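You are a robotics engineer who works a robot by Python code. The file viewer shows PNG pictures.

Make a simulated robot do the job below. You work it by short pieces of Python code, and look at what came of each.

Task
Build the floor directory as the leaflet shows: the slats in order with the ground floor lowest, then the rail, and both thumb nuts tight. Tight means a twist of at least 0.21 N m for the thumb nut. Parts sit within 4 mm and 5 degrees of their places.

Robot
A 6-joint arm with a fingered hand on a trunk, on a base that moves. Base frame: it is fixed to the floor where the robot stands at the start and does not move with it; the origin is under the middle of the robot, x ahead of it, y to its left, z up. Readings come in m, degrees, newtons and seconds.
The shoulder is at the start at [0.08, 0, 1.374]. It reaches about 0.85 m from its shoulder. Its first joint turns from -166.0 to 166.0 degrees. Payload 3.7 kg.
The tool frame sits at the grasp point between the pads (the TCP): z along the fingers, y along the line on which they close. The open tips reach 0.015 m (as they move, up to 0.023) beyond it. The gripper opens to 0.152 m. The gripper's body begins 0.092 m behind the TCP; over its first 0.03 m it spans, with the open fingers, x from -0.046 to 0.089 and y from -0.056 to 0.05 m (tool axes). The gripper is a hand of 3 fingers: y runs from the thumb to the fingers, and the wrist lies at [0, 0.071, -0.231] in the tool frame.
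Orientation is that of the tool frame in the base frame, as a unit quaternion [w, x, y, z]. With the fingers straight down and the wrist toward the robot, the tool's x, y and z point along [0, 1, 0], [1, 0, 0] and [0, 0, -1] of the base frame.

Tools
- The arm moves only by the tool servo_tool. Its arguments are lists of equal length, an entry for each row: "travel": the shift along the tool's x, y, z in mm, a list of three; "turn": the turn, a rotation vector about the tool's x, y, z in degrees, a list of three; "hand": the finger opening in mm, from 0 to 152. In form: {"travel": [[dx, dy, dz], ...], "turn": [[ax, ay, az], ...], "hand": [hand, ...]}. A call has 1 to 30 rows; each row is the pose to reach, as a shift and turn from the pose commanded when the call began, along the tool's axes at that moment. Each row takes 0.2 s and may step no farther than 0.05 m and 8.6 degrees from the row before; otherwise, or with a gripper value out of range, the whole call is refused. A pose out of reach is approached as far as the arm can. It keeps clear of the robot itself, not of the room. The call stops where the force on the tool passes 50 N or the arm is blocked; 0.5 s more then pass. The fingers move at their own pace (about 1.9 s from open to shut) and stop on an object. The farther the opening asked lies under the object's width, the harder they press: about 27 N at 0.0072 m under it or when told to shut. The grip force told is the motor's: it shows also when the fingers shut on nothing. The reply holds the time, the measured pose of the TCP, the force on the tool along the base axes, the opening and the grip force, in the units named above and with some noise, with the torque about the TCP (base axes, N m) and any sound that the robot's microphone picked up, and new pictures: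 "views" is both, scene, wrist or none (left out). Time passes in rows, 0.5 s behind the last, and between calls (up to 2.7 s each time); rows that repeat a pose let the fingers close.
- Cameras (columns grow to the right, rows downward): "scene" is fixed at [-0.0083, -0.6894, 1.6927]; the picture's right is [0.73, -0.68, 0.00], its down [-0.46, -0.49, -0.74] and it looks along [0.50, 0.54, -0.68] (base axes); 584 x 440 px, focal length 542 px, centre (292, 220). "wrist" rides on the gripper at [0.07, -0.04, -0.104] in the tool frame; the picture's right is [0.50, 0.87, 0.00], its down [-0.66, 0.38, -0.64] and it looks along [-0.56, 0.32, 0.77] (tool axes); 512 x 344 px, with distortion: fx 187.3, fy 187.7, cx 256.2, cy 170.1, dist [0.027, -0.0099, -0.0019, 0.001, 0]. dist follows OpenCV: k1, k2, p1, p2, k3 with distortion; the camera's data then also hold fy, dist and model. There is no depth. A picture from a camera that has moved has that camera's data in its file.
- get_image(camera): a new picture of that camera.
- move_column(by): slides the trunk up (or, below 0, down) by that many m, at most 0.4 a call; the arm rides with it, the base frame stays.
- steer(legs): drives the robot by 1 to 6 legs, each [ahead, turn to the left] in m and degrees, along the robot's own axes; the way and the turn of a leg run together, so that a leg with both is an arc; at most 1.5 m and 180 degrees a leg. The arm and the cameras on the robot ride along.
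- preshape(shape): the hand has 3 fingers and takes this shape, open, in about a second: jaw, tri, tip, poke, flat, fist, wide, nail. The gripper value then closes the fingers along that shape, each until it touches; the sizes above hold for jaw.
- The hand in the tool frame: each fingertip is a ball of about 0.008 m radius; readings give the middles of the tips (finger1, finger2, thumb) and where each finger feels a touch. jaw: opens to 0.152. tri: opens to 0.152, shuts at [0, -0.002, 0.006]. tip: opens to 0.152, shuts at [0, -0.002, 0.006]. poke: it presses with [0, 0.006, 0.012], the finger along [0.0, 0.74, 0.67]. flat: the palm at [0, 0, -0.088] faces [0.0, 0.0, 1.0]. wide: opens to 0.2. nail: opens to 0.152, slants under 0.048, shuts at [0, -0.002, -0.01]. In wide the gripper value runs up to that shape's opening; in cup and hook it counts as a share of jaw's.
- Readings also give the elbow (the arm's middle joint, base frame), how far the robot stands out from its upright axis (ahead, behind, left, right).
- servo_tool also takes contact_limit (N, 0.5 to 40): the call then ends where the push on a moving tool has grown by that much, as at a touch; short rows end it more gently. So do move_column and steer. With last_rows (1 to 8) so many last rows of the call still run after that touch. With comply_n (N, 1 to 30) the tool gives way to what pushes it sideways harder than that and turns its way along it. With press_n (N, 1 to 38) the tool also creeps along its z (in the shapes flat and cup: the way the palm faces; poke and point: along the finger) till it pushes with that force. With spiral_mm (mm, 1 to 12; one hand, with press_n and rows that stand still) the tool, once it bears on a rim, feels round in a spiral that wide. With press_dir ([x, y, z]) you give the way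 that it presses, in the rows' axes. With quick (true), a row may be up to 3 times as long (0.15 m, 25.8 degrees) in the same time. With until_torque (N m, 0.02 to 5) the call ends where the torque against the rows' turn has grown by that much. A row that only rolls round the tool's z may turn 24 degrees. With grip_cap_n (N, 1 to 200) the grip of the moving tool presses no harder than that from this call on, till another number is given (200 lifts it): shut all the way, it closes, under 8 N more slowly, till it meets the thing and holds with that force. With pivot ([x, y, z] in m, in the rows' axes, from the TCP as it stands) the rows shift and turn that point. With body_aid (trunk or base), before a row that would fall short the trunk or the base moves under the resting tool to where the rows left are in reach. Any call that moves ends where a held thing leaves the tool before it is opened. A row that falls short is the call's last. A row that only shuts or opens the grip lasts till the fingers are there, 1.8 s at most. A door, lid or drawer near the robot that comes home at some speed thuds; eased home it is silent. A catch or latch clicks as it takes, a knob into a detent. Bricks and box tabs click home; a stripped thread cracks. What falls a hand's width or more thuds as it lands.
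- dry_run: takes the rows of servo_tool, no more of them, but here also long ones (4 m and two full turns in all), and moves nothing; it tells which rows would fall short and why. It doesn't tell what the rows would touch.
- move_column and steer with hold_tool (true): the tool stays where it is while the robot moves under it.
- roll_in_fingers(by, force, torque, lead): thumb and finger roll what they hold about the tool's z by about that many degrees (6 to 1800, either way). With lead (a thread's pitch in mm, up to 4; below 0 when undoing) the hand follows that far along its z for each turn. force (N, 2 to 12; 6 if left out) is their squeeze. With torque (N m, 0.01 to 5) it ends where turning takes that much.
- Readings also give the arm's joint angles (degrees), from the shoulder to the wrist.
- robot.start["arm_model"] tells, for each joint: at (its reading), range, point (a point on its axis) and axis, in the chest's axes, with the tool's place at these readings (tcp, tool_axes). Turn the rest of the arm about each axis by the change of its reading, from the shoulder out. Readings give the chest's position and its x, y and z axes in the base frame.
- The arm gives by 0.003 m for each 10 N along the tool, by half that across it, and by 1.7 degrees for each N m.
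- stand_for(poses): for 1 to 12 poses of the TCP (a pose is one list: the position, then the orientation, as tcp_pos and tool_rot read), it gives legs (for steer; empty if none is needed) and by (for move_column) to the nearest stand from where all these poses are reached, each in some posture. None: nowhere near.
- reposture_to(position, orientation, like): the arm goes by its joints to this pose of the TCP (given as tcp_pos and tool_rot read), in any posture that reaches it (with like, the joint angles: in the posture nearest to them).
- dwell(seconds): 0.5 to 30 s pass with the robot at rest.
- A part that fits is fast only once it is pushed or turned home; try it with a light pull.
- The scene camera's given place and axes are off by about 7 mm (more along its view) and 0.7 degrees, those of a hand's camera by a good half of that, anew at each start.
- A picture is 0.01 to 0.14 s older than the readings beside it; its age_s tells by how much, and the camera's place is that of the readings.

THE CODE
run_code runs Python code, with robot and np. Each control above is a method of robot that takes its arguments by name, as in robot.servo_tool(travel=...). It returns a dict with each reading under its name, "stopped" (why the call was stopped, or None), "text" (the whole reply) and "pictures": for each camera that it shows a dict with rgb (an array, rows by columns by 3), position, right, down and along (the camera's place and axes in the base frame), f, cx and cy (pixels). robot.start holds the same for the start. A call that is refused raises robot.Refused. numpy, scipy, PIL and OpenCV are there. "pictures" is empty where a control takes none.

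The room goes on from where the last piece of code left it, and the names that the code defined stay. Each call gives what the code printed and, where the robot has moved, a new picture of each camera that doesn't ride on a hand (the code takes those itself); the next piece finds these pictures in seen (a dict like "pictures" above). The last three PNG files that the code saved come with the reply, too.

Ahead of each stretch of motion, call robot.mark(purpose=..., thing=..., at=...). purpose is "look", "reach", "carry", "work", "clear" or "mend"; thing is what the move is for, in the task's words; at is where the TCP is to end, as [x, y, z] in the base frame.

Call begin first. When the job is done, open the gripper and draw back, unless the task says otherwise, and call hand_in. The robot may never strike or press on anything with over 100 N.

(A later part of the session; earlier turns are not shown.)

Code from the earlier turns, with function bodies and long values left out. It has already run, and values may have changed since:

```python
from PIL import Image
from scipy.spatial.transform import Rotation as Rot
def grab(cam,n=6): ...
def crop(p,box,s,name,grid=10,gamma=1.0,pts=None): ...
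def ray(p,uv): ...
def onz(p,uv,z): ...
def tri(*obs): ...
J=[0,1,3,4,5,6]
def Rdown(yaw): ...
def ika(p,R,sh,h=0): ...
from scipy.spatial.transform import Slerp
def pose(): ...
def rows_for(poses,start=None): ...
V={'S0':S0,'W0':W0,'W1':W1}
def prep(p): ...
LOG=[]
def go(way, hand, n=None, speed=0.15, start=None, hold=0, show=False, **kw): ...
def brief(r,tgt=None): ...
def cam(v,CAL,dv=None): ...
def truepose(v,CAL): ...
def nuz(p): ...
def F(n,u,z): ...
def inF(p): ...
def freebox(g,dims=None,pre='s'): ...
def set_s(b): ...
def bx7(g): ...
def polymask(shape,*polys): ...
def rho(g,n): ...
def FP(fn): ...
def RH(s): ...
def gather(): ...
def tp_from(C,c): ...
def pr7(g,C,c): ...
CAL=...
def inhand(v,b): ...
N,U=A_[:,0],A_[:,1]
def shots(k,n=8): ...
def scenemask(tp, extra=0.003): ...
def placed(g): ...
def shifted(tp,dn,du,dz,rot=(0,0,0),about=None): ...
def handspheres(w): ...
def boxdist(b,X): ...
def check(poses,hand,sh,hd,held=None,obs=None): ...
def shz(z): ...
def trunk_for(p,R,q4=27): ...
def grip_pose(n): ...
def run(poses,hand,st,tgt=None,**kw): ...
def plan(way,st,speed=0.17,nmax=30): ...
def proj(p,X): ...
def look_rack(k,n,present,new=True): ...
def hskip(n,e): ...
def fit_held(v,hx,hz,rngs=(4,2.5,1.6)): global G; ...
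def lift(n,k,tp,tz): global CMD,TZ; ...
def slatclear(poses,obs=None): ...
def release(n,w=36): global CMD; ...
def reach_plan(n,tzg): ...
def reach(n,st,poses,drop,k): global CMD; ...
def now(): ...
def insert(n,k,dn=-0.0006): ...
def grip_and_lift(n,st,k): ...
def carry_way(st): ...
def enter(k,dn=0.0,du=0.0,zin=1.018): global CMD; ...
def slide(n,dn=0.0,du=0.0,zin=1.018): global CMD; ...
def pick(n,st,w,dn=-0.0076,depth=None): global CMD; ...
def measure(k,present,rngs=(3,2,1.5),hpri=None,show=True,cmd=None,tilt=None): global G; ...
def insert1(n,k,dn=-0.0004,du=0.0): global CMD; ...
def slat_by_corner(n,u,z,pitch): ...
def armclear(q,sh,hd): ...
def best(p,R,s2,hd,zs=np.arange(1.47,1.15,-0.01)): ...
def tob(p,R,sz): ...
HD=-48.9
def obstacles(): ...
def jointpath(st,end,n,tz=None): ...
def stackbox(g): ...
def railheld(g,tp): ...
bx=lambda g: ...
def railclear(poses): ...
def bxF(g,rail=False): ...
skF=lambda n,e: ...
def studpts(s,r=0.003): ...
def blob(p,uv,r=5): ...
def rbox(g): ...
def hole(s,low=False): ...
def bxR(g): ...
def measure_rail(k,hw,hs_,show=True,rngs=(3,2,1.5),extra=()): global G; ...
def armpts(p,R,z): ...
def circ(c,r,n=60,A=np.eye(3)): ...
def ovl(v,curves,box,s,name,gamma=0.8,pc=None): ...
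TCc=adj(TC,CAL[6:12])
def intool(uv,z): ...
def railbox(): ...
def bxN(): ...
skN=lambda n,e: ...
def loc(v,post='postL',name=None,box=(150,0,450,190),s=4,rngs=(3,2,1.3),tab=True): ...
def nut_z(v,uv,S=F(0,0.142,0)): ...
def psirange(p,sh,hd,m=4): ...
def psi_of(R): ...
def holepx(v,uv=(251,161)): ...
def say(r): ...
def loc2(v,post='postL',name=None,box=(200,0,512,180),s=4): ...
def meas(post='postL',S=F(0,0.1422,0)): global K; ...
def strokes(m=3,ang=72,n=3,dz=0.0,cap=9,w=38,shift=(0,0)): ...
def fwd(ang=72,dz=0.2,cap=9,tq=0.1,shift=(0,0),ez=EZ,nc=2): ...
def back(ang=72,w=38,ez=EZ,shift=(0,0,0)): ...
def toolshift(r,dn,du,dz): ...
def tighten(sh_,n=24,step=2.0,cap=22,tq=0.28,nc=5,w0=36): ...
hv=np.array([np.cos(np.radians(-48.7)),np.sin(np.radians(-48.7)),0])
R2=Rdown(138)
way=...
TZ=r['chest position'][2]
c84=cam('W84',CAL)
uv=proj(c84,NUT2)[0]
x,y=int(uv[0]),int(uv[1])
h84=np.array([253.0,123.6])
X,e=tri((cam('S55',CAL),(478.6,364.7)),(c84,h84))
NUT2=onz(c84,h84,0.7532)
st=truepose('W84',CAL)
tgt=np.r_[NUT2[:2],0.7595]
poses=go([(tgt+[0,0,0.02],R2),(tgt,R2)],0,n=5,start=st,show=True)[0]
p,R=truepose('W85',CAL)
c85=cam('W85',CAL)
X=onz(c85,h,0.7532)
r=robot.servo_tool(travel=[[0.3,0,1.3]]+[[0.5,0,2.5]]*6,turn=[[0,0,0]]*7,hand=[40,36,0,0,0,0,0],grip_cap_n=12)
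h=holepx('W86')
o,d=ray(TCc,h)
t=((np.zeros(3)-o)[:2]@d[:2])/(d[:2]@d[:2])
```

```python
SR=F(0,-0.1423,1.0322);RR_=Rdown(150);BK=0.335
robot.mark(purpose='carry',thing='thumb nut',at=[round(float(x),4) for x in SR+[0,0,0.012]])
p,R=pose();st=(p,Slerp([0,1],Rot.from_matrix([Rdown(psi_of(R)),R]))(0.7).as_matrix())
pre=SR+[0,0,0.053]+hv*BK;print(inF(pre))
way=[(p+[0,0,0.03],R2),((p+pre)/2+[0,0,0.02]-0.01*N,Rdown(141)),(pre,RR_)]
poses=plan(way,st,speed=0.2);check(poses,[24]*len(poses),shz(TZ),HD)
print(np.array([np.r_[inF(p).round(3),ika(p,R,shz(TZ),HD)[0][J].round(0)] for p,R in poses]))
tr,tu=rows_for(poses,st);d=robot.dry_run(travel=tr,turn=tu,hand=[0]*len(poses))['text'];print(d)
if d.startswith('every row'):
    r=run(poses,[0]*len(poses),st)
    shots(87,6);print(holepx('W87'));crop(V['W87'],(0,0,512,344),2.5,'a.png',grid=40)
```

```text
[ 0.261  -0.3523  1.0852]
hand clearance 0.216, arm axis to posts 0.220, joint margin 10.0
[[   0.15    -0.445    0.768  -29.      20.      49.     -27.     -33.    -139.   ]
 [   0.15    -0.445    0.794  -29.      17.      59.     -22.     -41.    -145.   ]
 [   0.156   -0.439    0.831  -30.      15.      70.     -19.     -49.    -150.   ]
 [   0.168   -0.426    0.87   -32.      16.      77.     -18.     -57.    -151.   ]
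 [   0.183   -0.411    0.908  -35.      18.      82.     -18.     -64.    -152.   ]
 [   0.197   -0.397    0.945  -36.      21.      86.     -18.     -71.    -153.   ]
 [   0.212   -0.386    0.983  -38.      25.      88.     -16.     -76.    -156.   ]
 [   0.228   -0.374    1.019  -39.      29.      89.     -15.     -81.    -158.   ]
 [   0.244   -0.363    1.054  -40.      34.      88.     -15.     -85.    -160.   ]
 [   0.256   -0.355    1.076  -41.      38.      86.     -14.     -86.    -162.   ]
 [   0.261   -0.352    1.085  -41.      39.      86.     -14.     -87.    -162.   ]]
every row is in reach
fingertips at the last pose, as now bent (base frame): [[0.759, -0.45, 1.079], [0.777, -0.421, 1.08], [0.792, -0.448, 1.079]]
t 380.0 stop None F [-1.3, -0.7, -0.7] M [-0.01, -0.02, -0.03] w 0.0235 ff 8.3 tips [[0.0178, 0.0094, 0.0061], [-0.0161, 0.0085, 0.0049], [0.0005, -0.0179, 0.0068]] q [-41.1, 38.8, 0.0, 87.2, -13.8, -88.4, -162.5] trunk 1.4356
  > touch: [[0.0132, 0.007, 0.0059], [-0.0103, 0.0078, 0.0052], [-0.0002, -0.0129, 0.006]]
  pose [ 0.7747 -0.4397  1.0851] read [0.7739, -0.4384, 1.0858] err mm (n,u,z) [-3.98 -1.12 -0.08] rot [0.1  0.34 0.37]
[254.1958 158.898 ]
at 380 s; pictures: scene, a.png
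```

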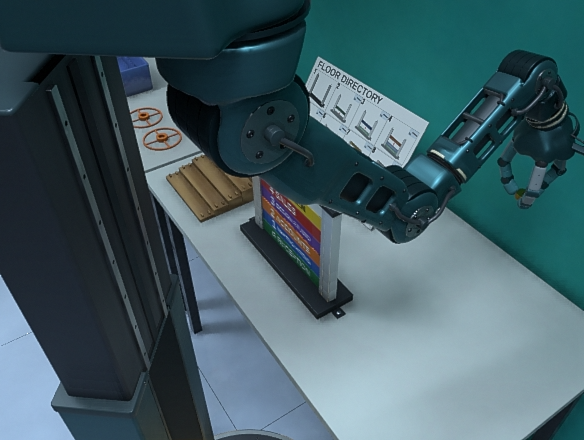

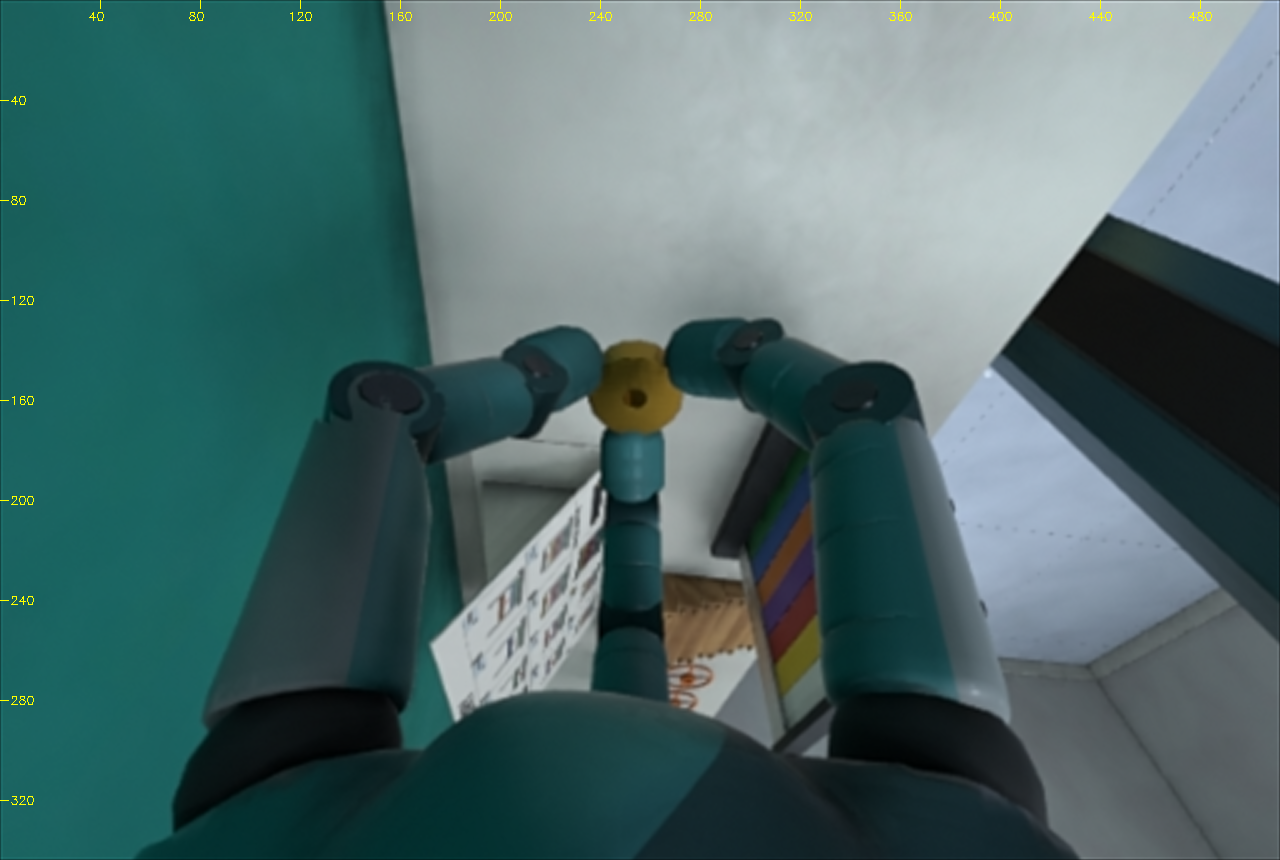

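```python
r=robot.steer(legs=[[-0.333,0]]);brief(r);print(r['robot x, y, heading'],r['chest position'])
HD=r['robot x, y, heading'][2];ch=np.array(r['chest position']);SH=ch+0.08*np.array([np.cos(np.radians(HD)),np.sin(np.radians(HD)),0]);TZ=ch[2];print(inF(SH))
shots(88,12);p,R=truepose('W88',CAL);print(inF(p),psi_of(R))
ovl('W88',[circ(SR,0.003),circ(SR-[0,0,0.0084],0.0036)],np.array((200,90,300,180)),11,'a.png',0.7)
crop(V['W88'],(0,0,512,344),2.5,'b.png',grid=40)
print(psirange(F(0,-0.1423,1.042),shz(TZ),HD))
```

```text
t 382.8 stop None F [-0.1, -0.8, -0.6] M [-0.03, -0.01, -0.01] w 0.0225 ff 8.9 tips [[0.0174, 0.0104, 0.0068], [-0.0161, 0.0085, 0.0049], [0.0005, -0.0179, 0.0068]] q [-41.1, 38.7, 0.0, 87.3, -13.8, -88.3, -162.4] trunk 1.4354
  > touch: [[0.0129, 0.0067, 0.0059], [-0.0096, 0.0092, 0.0056], [0.0007, -0.0127, 0.0064]]
  pose [ 0.5512 -0.1779  1.086 ] read [0.5505, -0.1786, 1.0849] 
[-0.0311, -0.0186, -48.4] [-0.0325, -0.0222, 1.4354]
[-0.5472 -0.1305  1.4354]
[-0.008  -0.1339  1.086 ] 150.53777135027758
[(54, 156), (182, 284)]
at 383 s; pictures: scene, a.png, b.png
```

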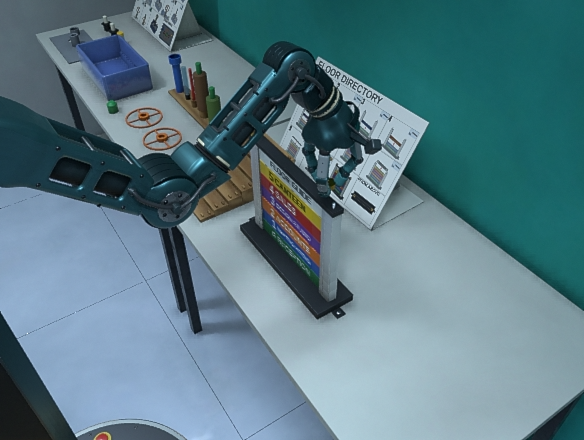

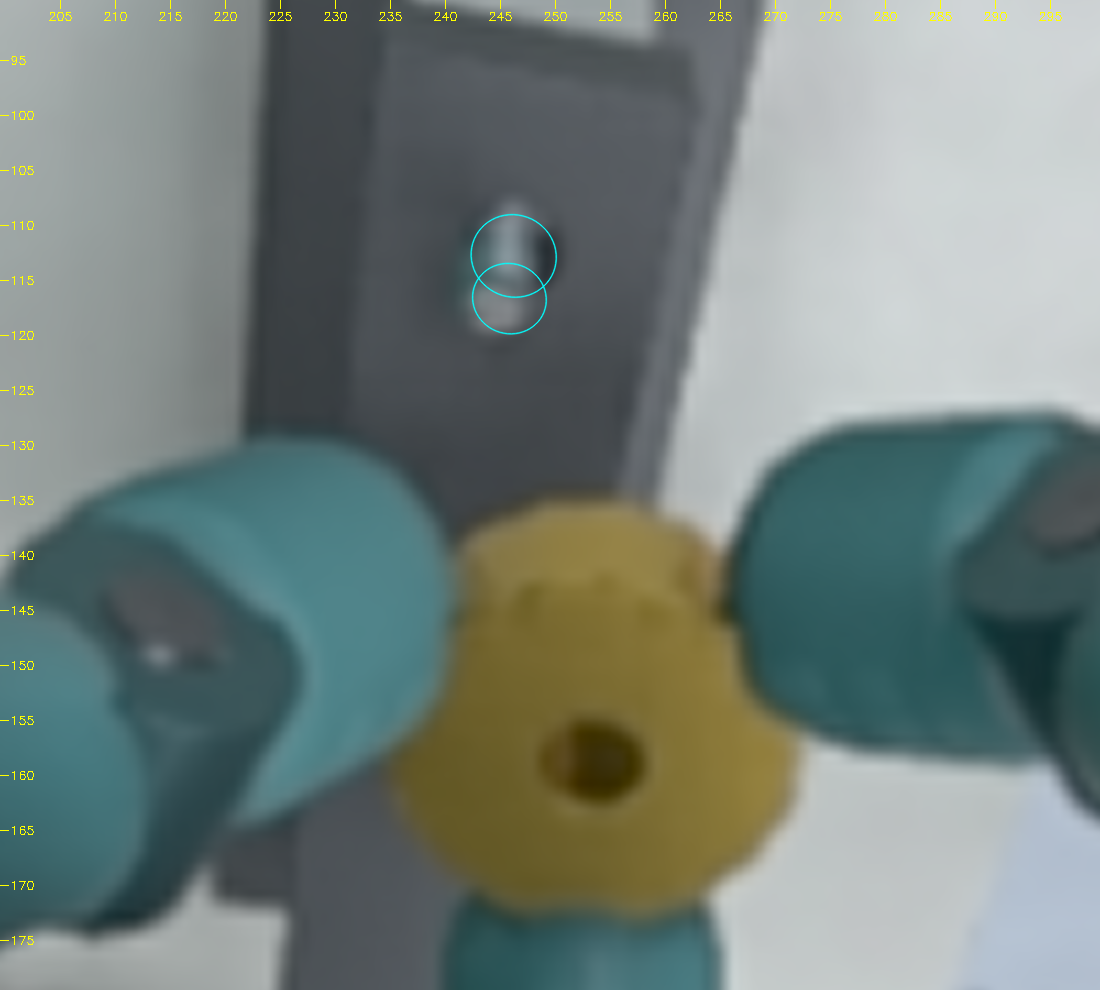

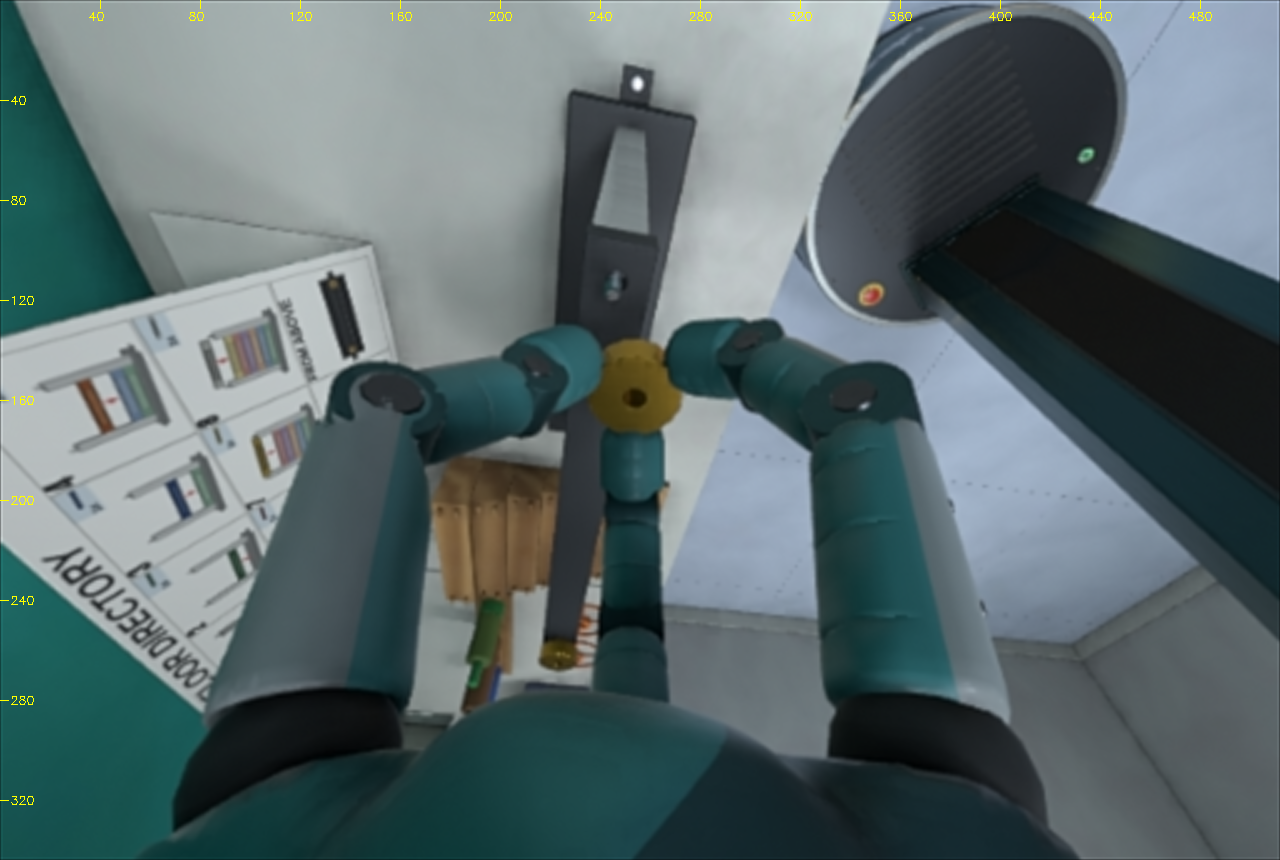

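```python
ims=[]
for v,h,z in(('W62',(251.45,160.6),0.0022),('W86',(253.8,159.0),0.0033),('W88',(253.5,158.7),0.0035)):
    nt=intool(h,z);print(v,nt*1000)
    ims.append(ovl(v,[circ(nt,0.0139),circ(nt,0.0035),circ(nt+[0,0,0.009],0.0139)],np.array((228,128,278,182)),10,'a.png',0.7,pc=TCc))
Image.fromarray(np.concatenate(ims,1)).save('a.png')
E=loc('W88','postR',name='b.png',box=(200,10,380,140),s=6)
Xs=onz(cam('W88',CAL),(244.7,117.5),1.032);print('stud',inF(Xs))
```

```text
W62 [-0.6045 -0.1939  2.2   ]
W86 [0.7764 0.9623 3.3   ]
W88 [0.7727 0.7119 3.5   ]
cost 37.9 
W88 179 med 0.17 [-1.   0.6  0.9  0.6  4.2  4.2]
W88 DV [-1.01  0.62  0.87  0.63  4.17  4.21] tcp [-0.0078 -0.1328  1.0856]
stud [ 0.0008 -0.1405  1.032 ]
at 383 s; pictures: a.png, b.png
```

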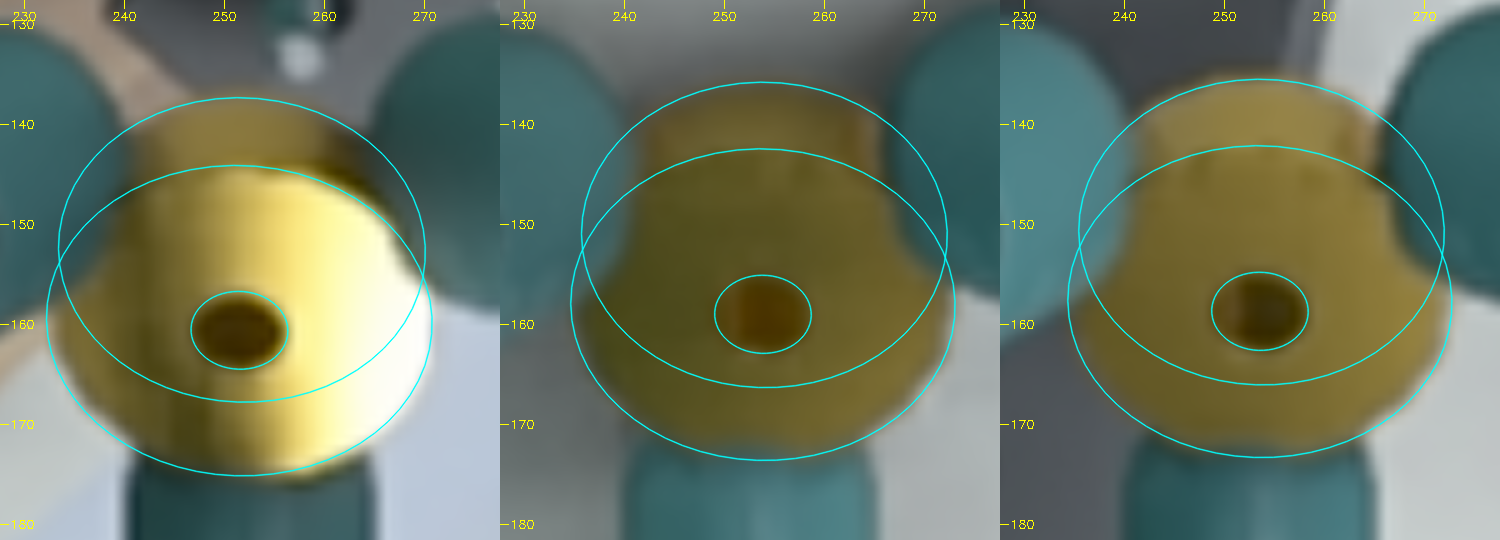

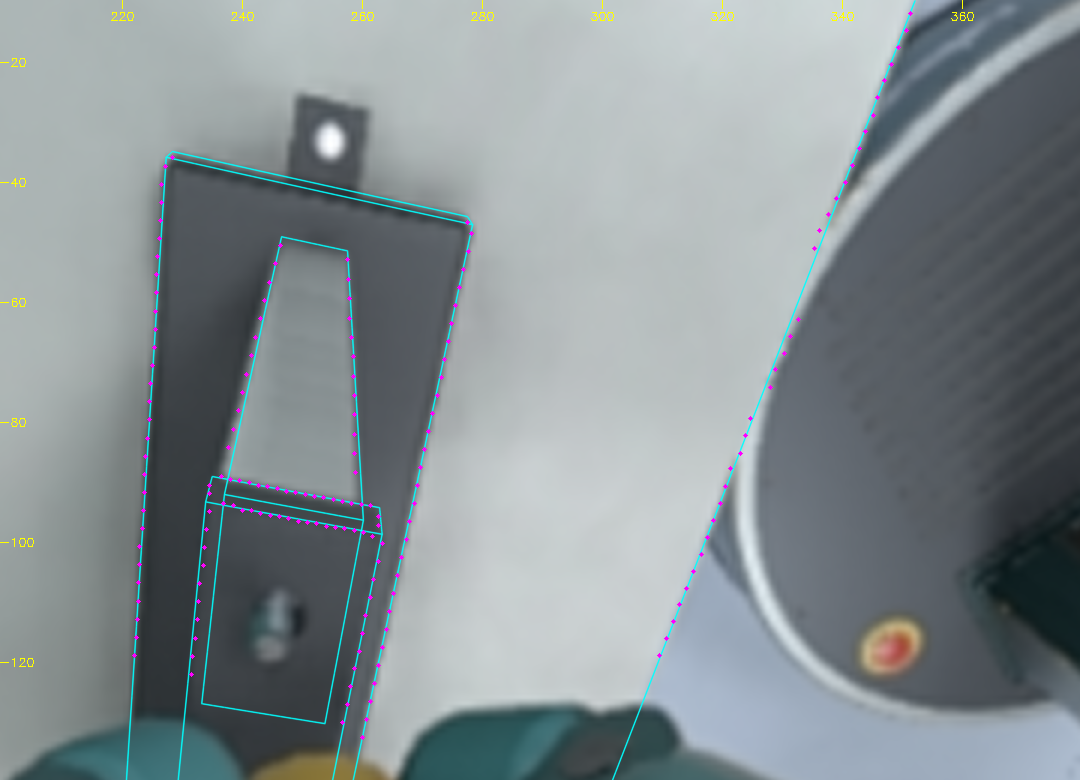

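```python
st=truepose('W88',CAL);nt=intool((253.5,158.7),0.0035);nb=nt+[0,0,0.0143]
st=(st[0],Slerp([0,1],Rot.from_matrix([Rdown(psi_of(st[1])),st[1]]))(0.7).as_matrix())
tp=np.r_[Xs[:2],1.0322+0.004]-RR_@nb;print(inF(tp))
poses=go([(tp+[0,0,0.009],RR_),(tp,RR_)],0,n=5,start=st,show=True)[0]
r=run(poses,[0]*5,st)
shots(89,12);loc('W89','postR',name='a.png',box=(200,10,380,140),s=6)
h=holepx('W89');nt=intool(h-[0.4,0],0.0035);nb=nt+[0,0,0.0143]
p,R=truepose('W89',CAL);print(h,'nut mouth from stud',nuz(p+R@nb-Xs),'tilt',np.degrees(np.array([N,U])@R[:,2]))
X0=p+R@nt;ovl('S89',[circ(X0,0.014),circ(X0-[0,0,0.009],0.014),circ(SR,0.003)],np.array((305,170,360,225)),16,'b.png',0.6)
```

```text
[ 0.0018 -0.14    1.054 ]
t 384.3 stop None F [-0.4, 0.2, -0.8] M [-0.01, 0.02, -0.03] w 0.0233 ff 8.3 tips [[0.0174, 0.0104, 0.0068], [-0.0161, 0.0085, 0.0049], [0.0005, -0.0179, 0.0068]] q [-40.4, 37.7, 0.0, 81.3, -14.1, -81.2, -161.0] trunk 1.4354
  > touch: [[0.0121, 0.0073, 0.0058], [-0.0111, 0.0078, 0.0052], [0.0005, -0.0133, 0.0062]]
  pose [ 0.5605 -0.1874  1.0519] read [0.5589, -0.188, 1.0524] err mm (n,u,z) [ 1.05 -1.62 -2.1 ] rot [-0.14 -0.04  0.03]
cost 13.9 
W89 134 med 0.11 [0.5 1.6 0.5 0.5 0.6 0.3]
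W89 DV [0.48 1.63 0.48 0.52 0.62 0.25] tcp [ 0.002  -0.1403  1.0525]
[253.6175 159.018 ] nut mouth from stud [0.39 0.03 2.74] tilt [ 0.0105 -0.1709]
at 384 s; pictures: scene, a.png, b.png
```

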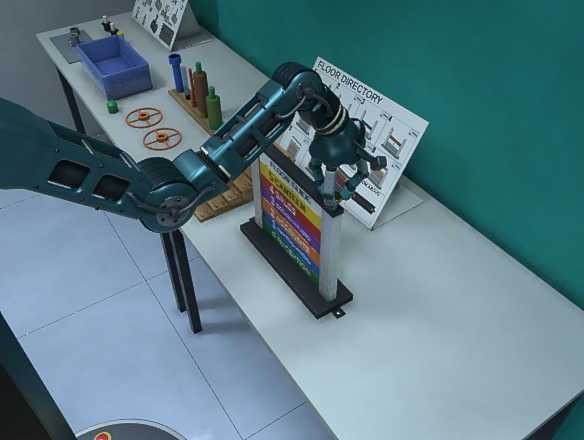

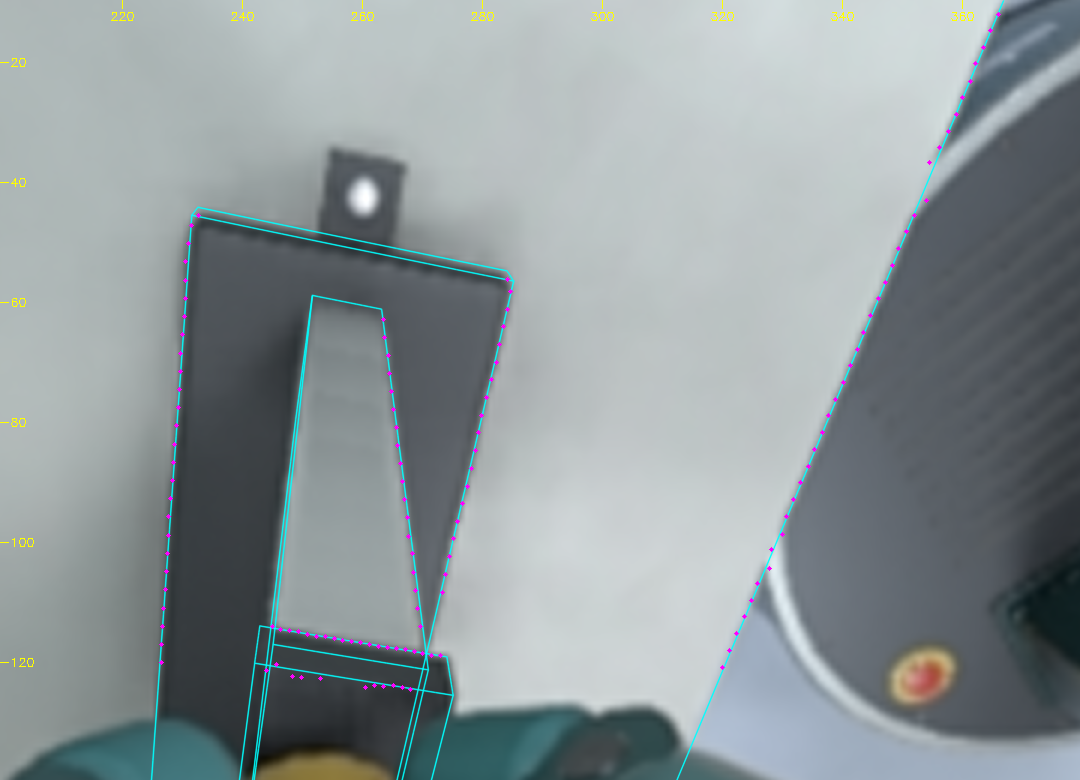

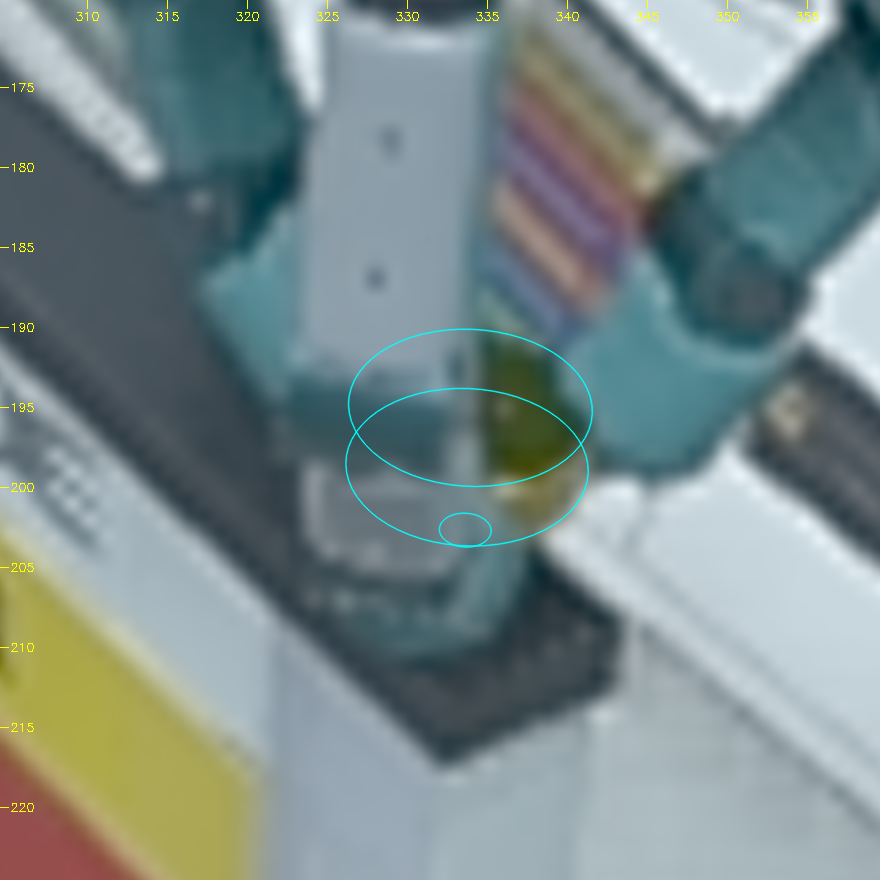

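```python
st=truepose('W89',CAL)
poses=[shifted(st,-0.0007,0,-d) for d in (0.001,0.0025,0.004,0.0055,0.007,0.008,0.009,0.010)]
r=run(poses,[0]*len(poses),st,contact_limit=3)
shots(90,12);loc('W90','postR',name='a.png',box=(200,10,380,140),s=6)
h=holepx('W90');nt=intool(h-[0.4,0],0.0035);nb=nt+[0,0,0.0143]
p,R=truepose('W90',CAL);print(h,'nut mouth from stud',nuz(p+R@nb-Xs),'tilt',np.degrees(np.array([N,U])@R[:,2]))
ovl('W90',[circ(nt,0.0139),circ(nt,0.0035),circ(nt+[0,0,0.009],0.0139)],np.array((215,115,295,190)),12,'b.png',0.7,pc=TCc);
```

```text
t 386.2 stop stopped in row 7: the force on the tool changed by as much as was asked; the commanded pose now lies on the row's line, as far along as the tool got F [1.6, -1.4, -1.1] M [0.0, -0.05, -0.03] w 0.0232 ff 11.9 tips [[0.0174, 0.0104, 0.0068], [-0.0161, 0.0085, 0.0049], [0.0005, -0.0179, 0.0068]] q [-40.4, 37.1, 0.0, 81.2, -14.1, -80.4, -160.8] trunk 1.4353
  > touch: [[0.0127, 0.0065, 0.0061], [-0.0096, 0.0082, 0.005], [0.0008, -0.0127, 0.0057]]
  > stopped in row 7: the force on the tool changed by as much as was asked; the commanded pose now lies on the row's line, as far along as the tool got
  pose [ 0.5594 -0.1874  1.0453] read [0.5583, -0.1875, 1.0478] err mm (n,u,z) [ 0.38 -1.54  2.8 ] rot [ 0.08 -0.15  0.04]
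cost 16.3 
W90 142 med 0.12 [-0.1  1.4 -0.1  1.3  1.9  1.7]
W90 DV [-0.09  1.4  -0.15  1.28  1.95  1.74] tcp [ 0.0013 -0.141   1.0462]
[254.0224 158.8299] nut mouth from stud [-0.51 -0.94 -3.57] tilt [ 0.0281 -0.1873]
at 386 s; pictures: scene, a.png, b.png
```

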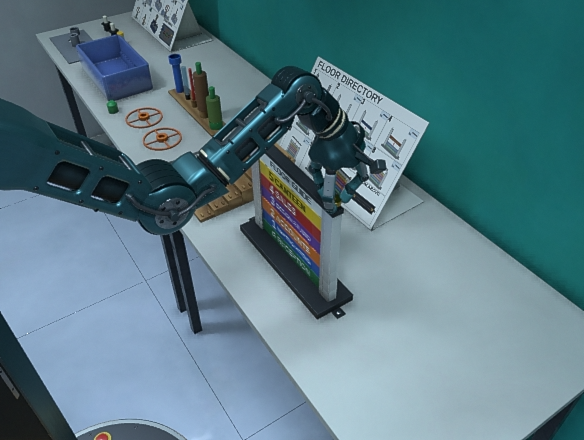

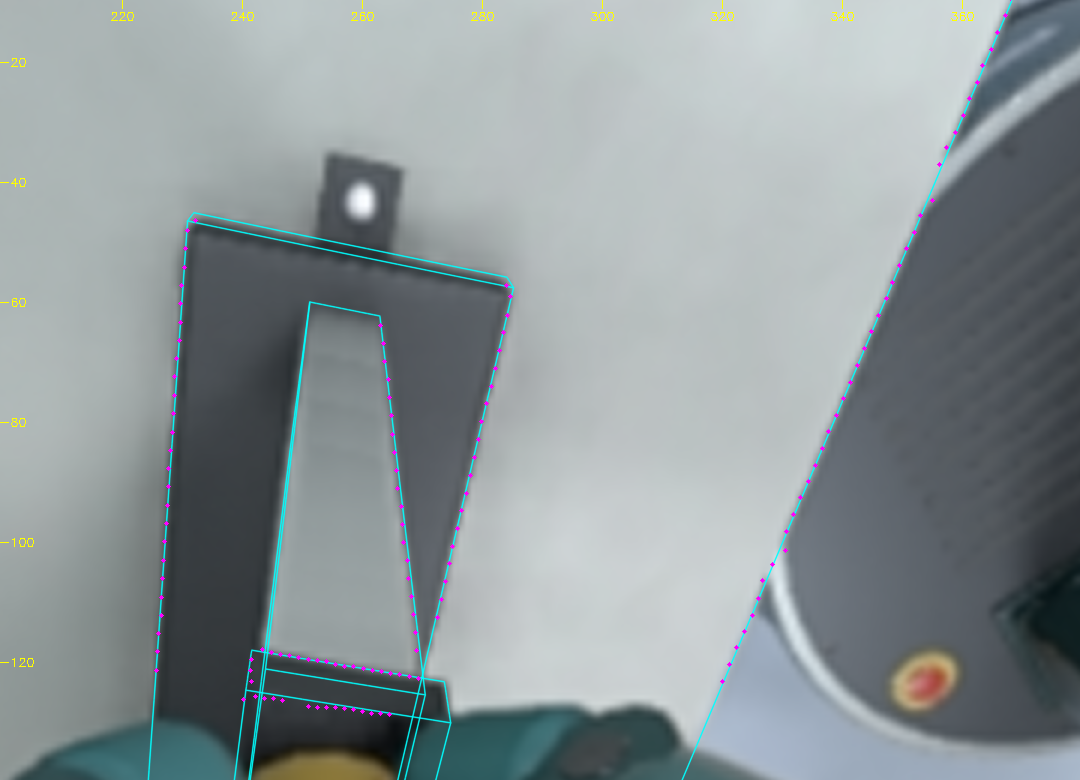

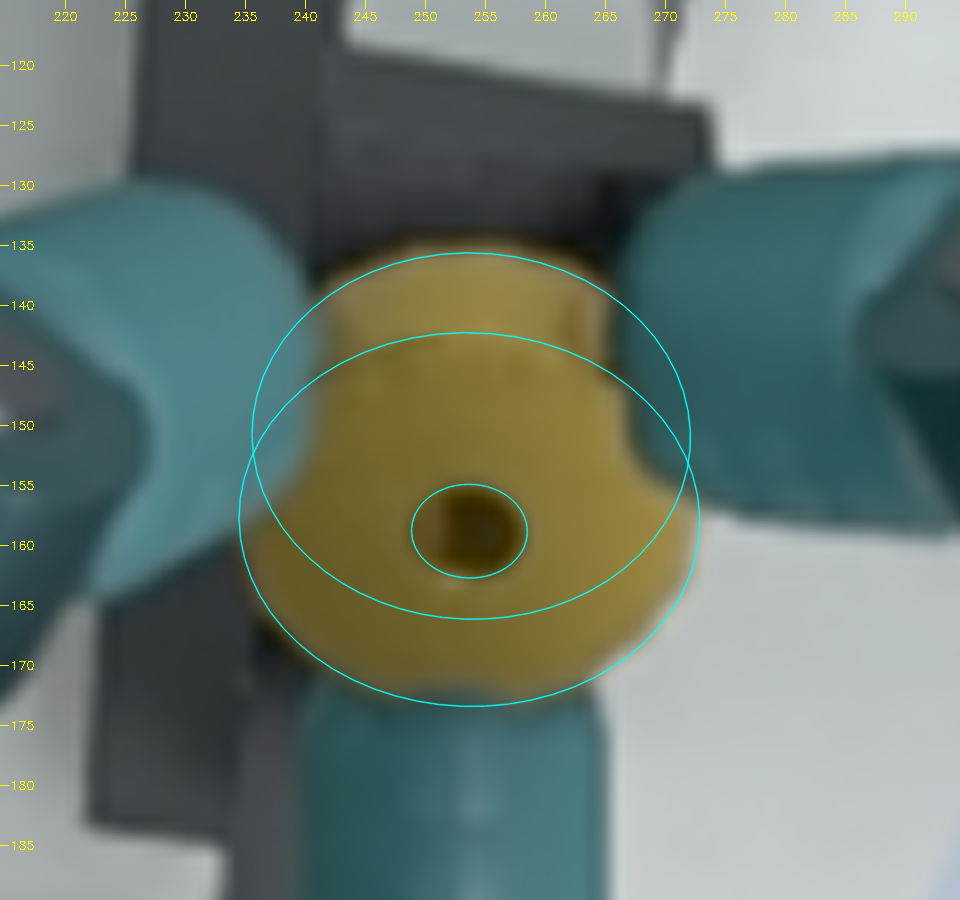

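```python
EZ6=np.cumsum([7,15,20,20,15,7])/84
tu=[[0,0,float(84*e)] for e in EZ6]
d=robot.dry_run(travel=[[0,0,1.2]]*6,turn=tu,hand=[0]*6)['text'];print(d)
if d.startswith('every row'):
    robot.mark(purpose='work',thing='thumb nut',at=[round(float(x),4) for x in F(0,-0.1423,1.042)])
    r=robot.servo_tool(travel=[[0,0,1.2]]*7,turn=[[0,0,0]]+tu,hand=[0]*7,until_torque=0.1);LOG.append(r);say(r);print(r['joint angles'])
    K=91;SRa=F(0,-0.1422,0);meas('postR',SRa);loc2('W91','postR',name='a.png',box=(0,0,330,200),s=4)
    crop(V['W91'],(190,95,315,215),9,'b.png',gamma=0.7)
```

```text
every row is in reach
fingertips at the last pose, as now bent (base frame): [[0.546, -0.171, 1.039], [0.576, -0.185, 1.04], [0.55, -0.203, 1.039]]
t 388.1 at [-0.0004 -0.1447  1.046 ] psi 66.0 F [2.4, -5.4, 0.7] M [-0.02, -0.02, 0.04] w 0.0227 ff 12.1 | touch: [[0.0121, 0.0065, 0.0056], [-0.0111, 0.0085, 0.0051], [0.0012, -0.0132, 0.0058]]
[-44.5, 56.0, 0.0, 42.4, -39.9, -108.9, -79.9]
   W91 hole [246.01 166.89] nut top [ 0.001  -0.1474  1.0518] tcp [ 0.001  -0.1433  1.0448] rail [0.12, 1.51, 0.8]
at 388 s; pictures: scene, a.png, b.png
```

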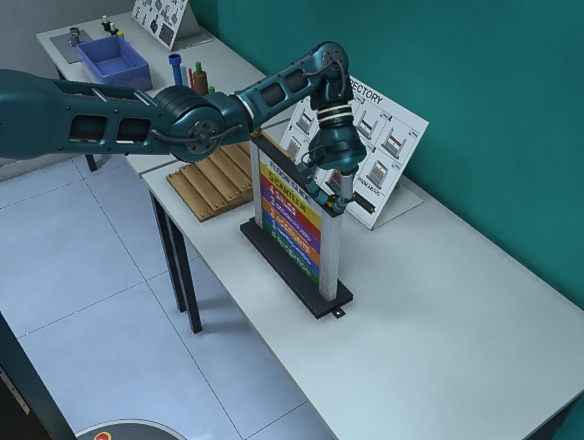

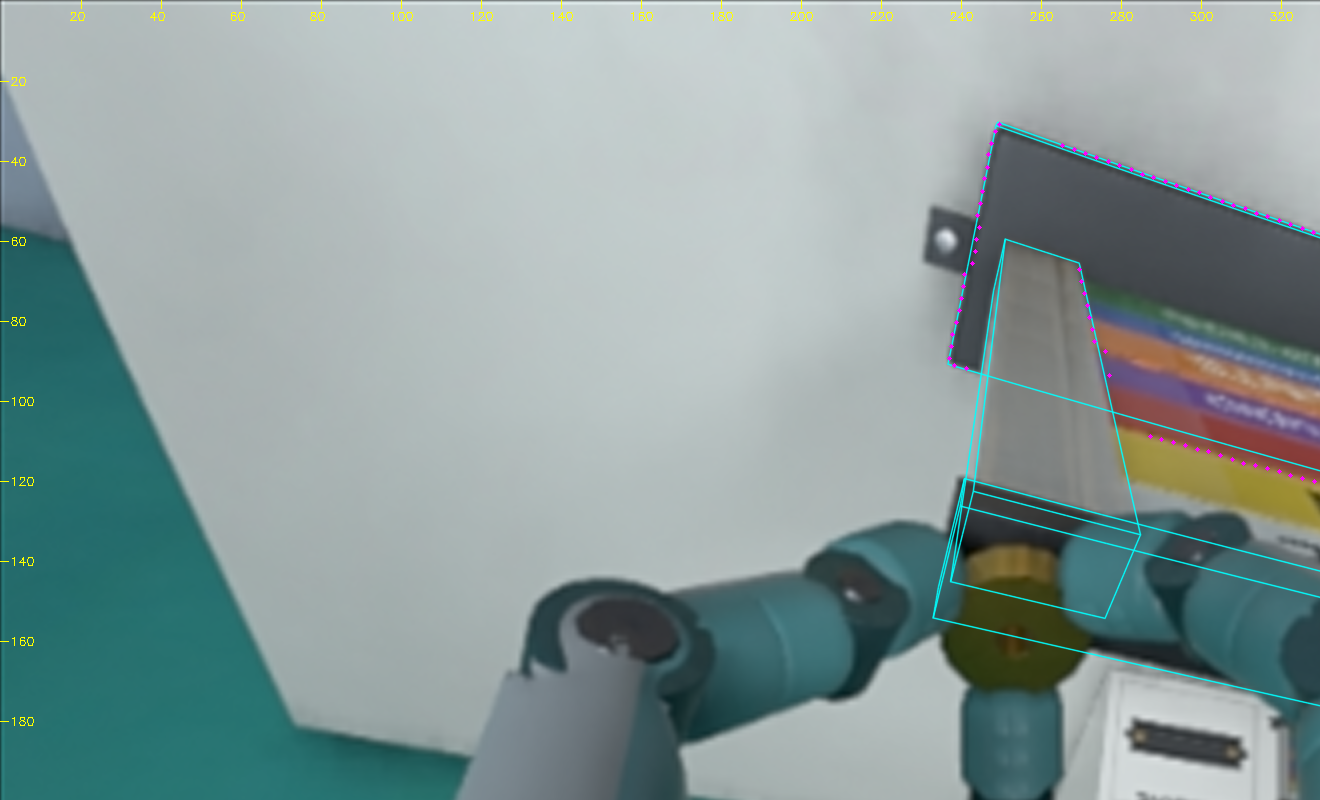

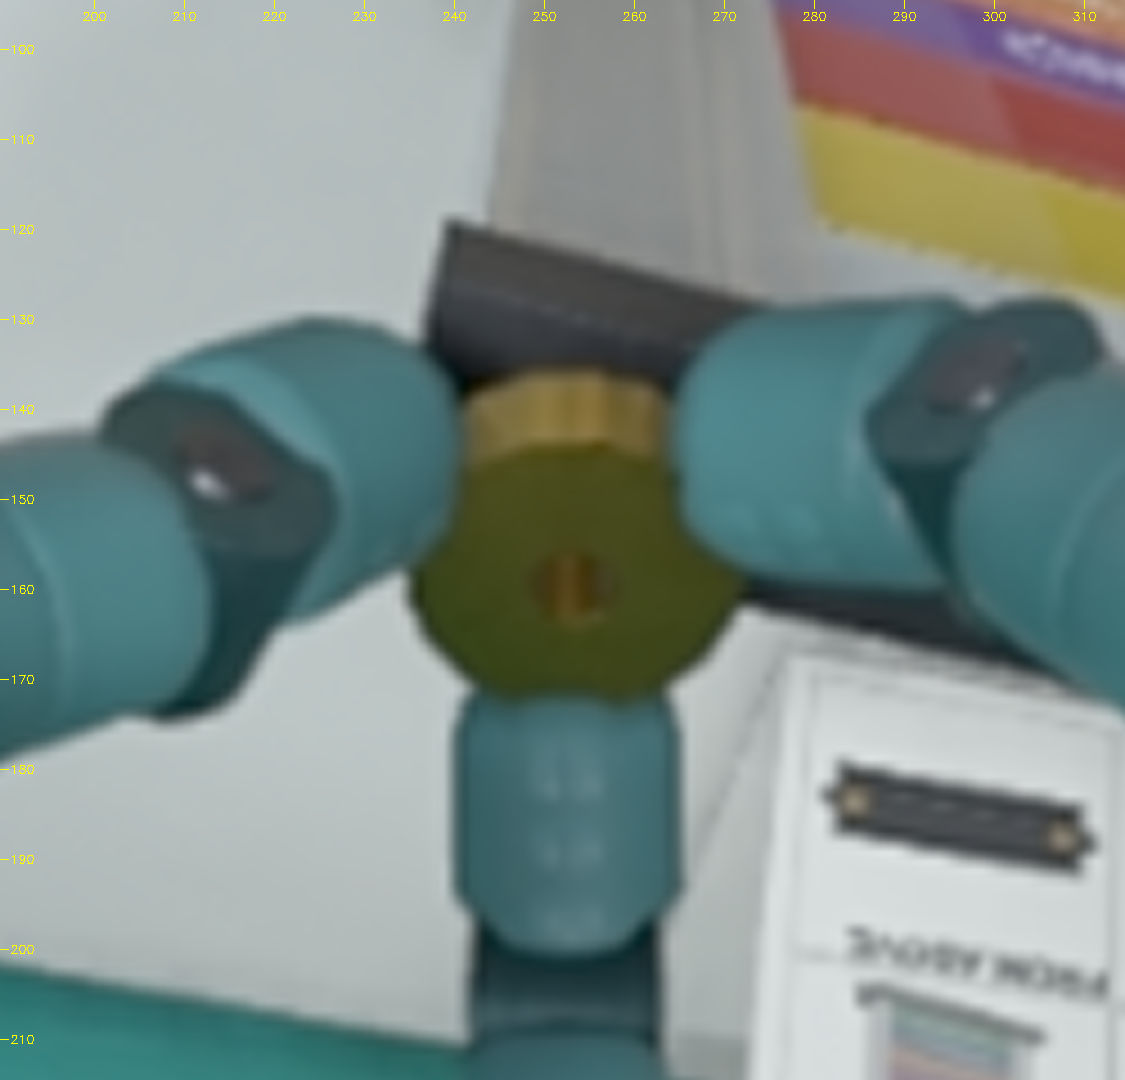

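```python
def rim_z(v,S):
    a=V[v]['rgb'];y=(a[...,0]-a[...,2]);pc=cam(v,CAL);dv=pc['position']-S;dv[2]=0;dv/=np.linalg.norm(dv);P0=S+0.0139*dv
    x0=int(round(proj(pc,P0+[0,0,1.031])[0][0]));pr=y[126:142,x0-3:x0+4].mean(1);g=np.gradient(pr);i=int(np.argmax(g[1:-1]))+1
    yy=126+i+0.5*(g[i-1]-g[i+1])/(g[i-1]-2*g[i]+g[i+1])
    return nut_z(v,(x0,yy),P0)[2]+0.0097
def measR():
    global K
    v='W%d'%K;V[v]=prep(grab('wrist',8));K+=1;o=loc2(v,'postR');p,R=truepose(v,CAL);z=rim_z(v,SRa)
    print('  ',v,'nut top %.5f'%z,'tcp',inF(p).round(4),'rail',o);return z,inF(p)
print(rim_z('W91',SRa),'left for comparison',rim_z('W66',F(0,0.1422,0)),rim_z('W78',F(0,0.1422,0)))
r=back(84,ez=EZ6,shift=toolshift(r,0,-1.2,-0.3))
for j in range(3):
    r=fwd(84,dz=0.25,ez=EZ6);measR()
    if r['stopped']:break
    r=back(84,ez=EZ6)
```

```text
1.0435450102743054 left for comparison 1.0411349563626378 1.0380782901280803
t 390.1 at [-0.0014 -0.1414  1.0448] psi 150.4 F [-0.8, -0.3, 0.1] M [-0.03, 0.01, 0.01] w 0.0377 ff 0.1 | 
t 392.8 at [ 0.0014 -0.1443  1.044 ] psi 65.5 F [3.6, -1.3, 0.7] M [-0.02, -0.03, 0.0] w 0.0226 ff 8.8 | touch: [[0.0116, 0.0072, 0.0064], [-0.0101, 0.0074, 0.0045], [0.0016, -0.0138, 0.006]]
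   W92 nut top 1.04335 tcp [ 0.0012 -0.1422  1.0435] rail [0.65, 1.5, 0.8]
t 395.8 at [ 0.0008 -0.1435  1.0457] psi 150.2 F [-0.3, 0.4, 0.4] M [0.01, 0.01, -0.02] w 0.0363 ff 0.0 | 
t 398.2 at [-0.0001 -0.1453  1.0437] psi 66.0 F [-0.5, -1.6, 1.8] M [-0.02, 0.01, 0.03] w 0.0201 ff 8.9 | touch: [[0.0113, 0.0084, 0.0056], [-0.0108, 0.0066, 0.0059], [0.0, -0.0135, 0.0059]]
   W93 nut top 1.04292 tcp [-0.0002 -0.1431  1.0438] rail [1.17, 1.61, 0.84]
t 400.9 at [ 0.0012 -0.1425  1.0454] psi 150.3 F [0.3, -0.8, 0.0] M [-0.02, -0.02, 0.01] w 0.0375 ff 0.0 | 
t 403.5 at [ 0.0006 -0.1425  1.0439] psi 66.0 F [1.5, -0.3, -0.4] M [-0.01, 0.01, 0.04] w 0.0232 ff 6.1 | touch: [[0.0116, 0.0072, 0.0058], [-0.0114, 0.0059, 0.0058], [-0.0012, -0.0144, 0.0065]]
   W94 nut top 1.04319 tcp [ 0.0006 -0.1411  1.0435] rail [1.07, 1.48, 0.71]
t 406.2 at [ 0.0005 -0.142   1.0437] psi 150.5 F [0.1, -0.7, 0.3] M [-0.02, -0.05, -0.04] w 0.0363 ff 0.1 |
at 406 s; pictures: scene
```

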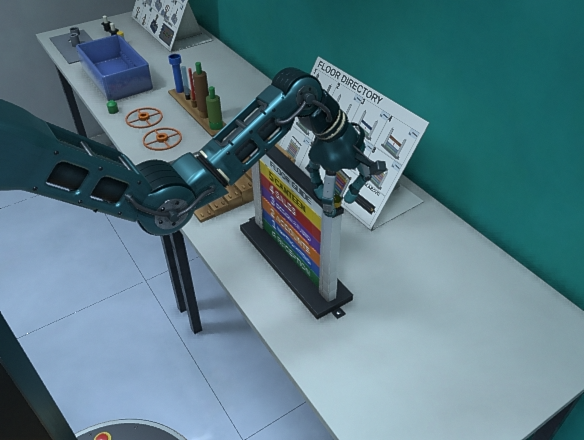

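```python
for j in range(4):
    r=fwd(84,dz=0.2,ez=EZ6);measR()
    if r['stopped']:break
    r=back(84,ez=EZ6)
shots(K,8);crop(V['W%d'%K],(190,95,315,215),9,'a.png',gamma=0.7);crop(V['S%d'%K],(305,170,360,225),16,'b.png',gamma=0.6);K+=1
```

```text
t 408.9 at [ 0.     -0.144   1.0443] psi 65.9 F [3.6, -0.7, 0.0] M [-0.03, -0.03, 0.02] w 0.022 ff 9.2 | touch: [[0.0134, 0.0052, 0.0062], [-0.0125, 0.0051, 0.0059], [0.0003, -0.0132, 0.0054]]
   W95 nut top 1.04284 tcp [ 0.0004 -0.1415  1.0431] rail [1.24, 1.62, 0.88]
t 411.6 at [ 0.0001 -0.142   1.0442] psi 150.2 F [-0.8, 0.0, -0.5] M [0.05, -0.02, -0.01] w 0.0375 ff 0.0 | 
t 414.4 at [-0.0002 -0.1443  1.044 ] psi 65.8 F [3.4, -2.4, -0.2] M [0.02, -0.02, 0.02] w 0.0235 ff 8.8 | touch: [[0.0124, 0.006, 0.0052], [-0.0115, 0.0066, 0.0054], [0.0002, -0.013, 0.0062]]
   W96 nut top 1.04252 tcp [ 0.0007 -0.142   1.0428] rail [1.09, 1.56, 0.76]
t 417.5 at [-0.0014 -0.142   1.0447] psi 150.3 F [0.7, 1.2, 0.1] M [-0.01, 0.03, 0.0] w 0.0374 ff 0.1 | 
t 420.4 at [ 0.001  -0.1447  1.0431] psi 65.5 F [4.7, -1.2, -1.5] M [-0.02, -0.02, 0.01] w 0.0233 ff 8.5 | touch: [[0.012, 0.0066, 0.0057], [-0.0097, 0.0082, 0.0063], [0.0016, -0.0133, 0.006]]
   W97 nut top 1.04240 tcp [ 0.001  -0.1422  1.043 ] rail [1.06, 1.47, 0.84]
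t 423.5 at [-0.0005 -0.1423  1.0446] psi 150.4 F [-0.4, 0.6, -0.7] M [0.02, 0.01, -0.02] w 0.039 ff 0.1 | 
t 426.2 at [ 0.0003 -0.1443  1.0433] psi 65.7 F [4.2, -2.2, 0.2] M [-0.03, -0.01, 0.04] w 0.0232 ff 9.3 | touch: [[0.0126, 0.0069, 0.0059], [-0.0107, 0.0074, 0.0067], [0.002, -0.0143, 0.0062]]
   W98 nut top 1.04134 tcp [ 0.0017 -0.1429  1.0412] rail [0.7, 1.66, 0.8]
t 429.3 at [-0.0008 -0.1428  1.0425] psi 150.2 F [0.1, 1.1, -0.4] M [0.01, 0.02, -0.02] w 0.0392 ff 0.1 |
at 429 s; pictures: scene, a.png, b.png
```

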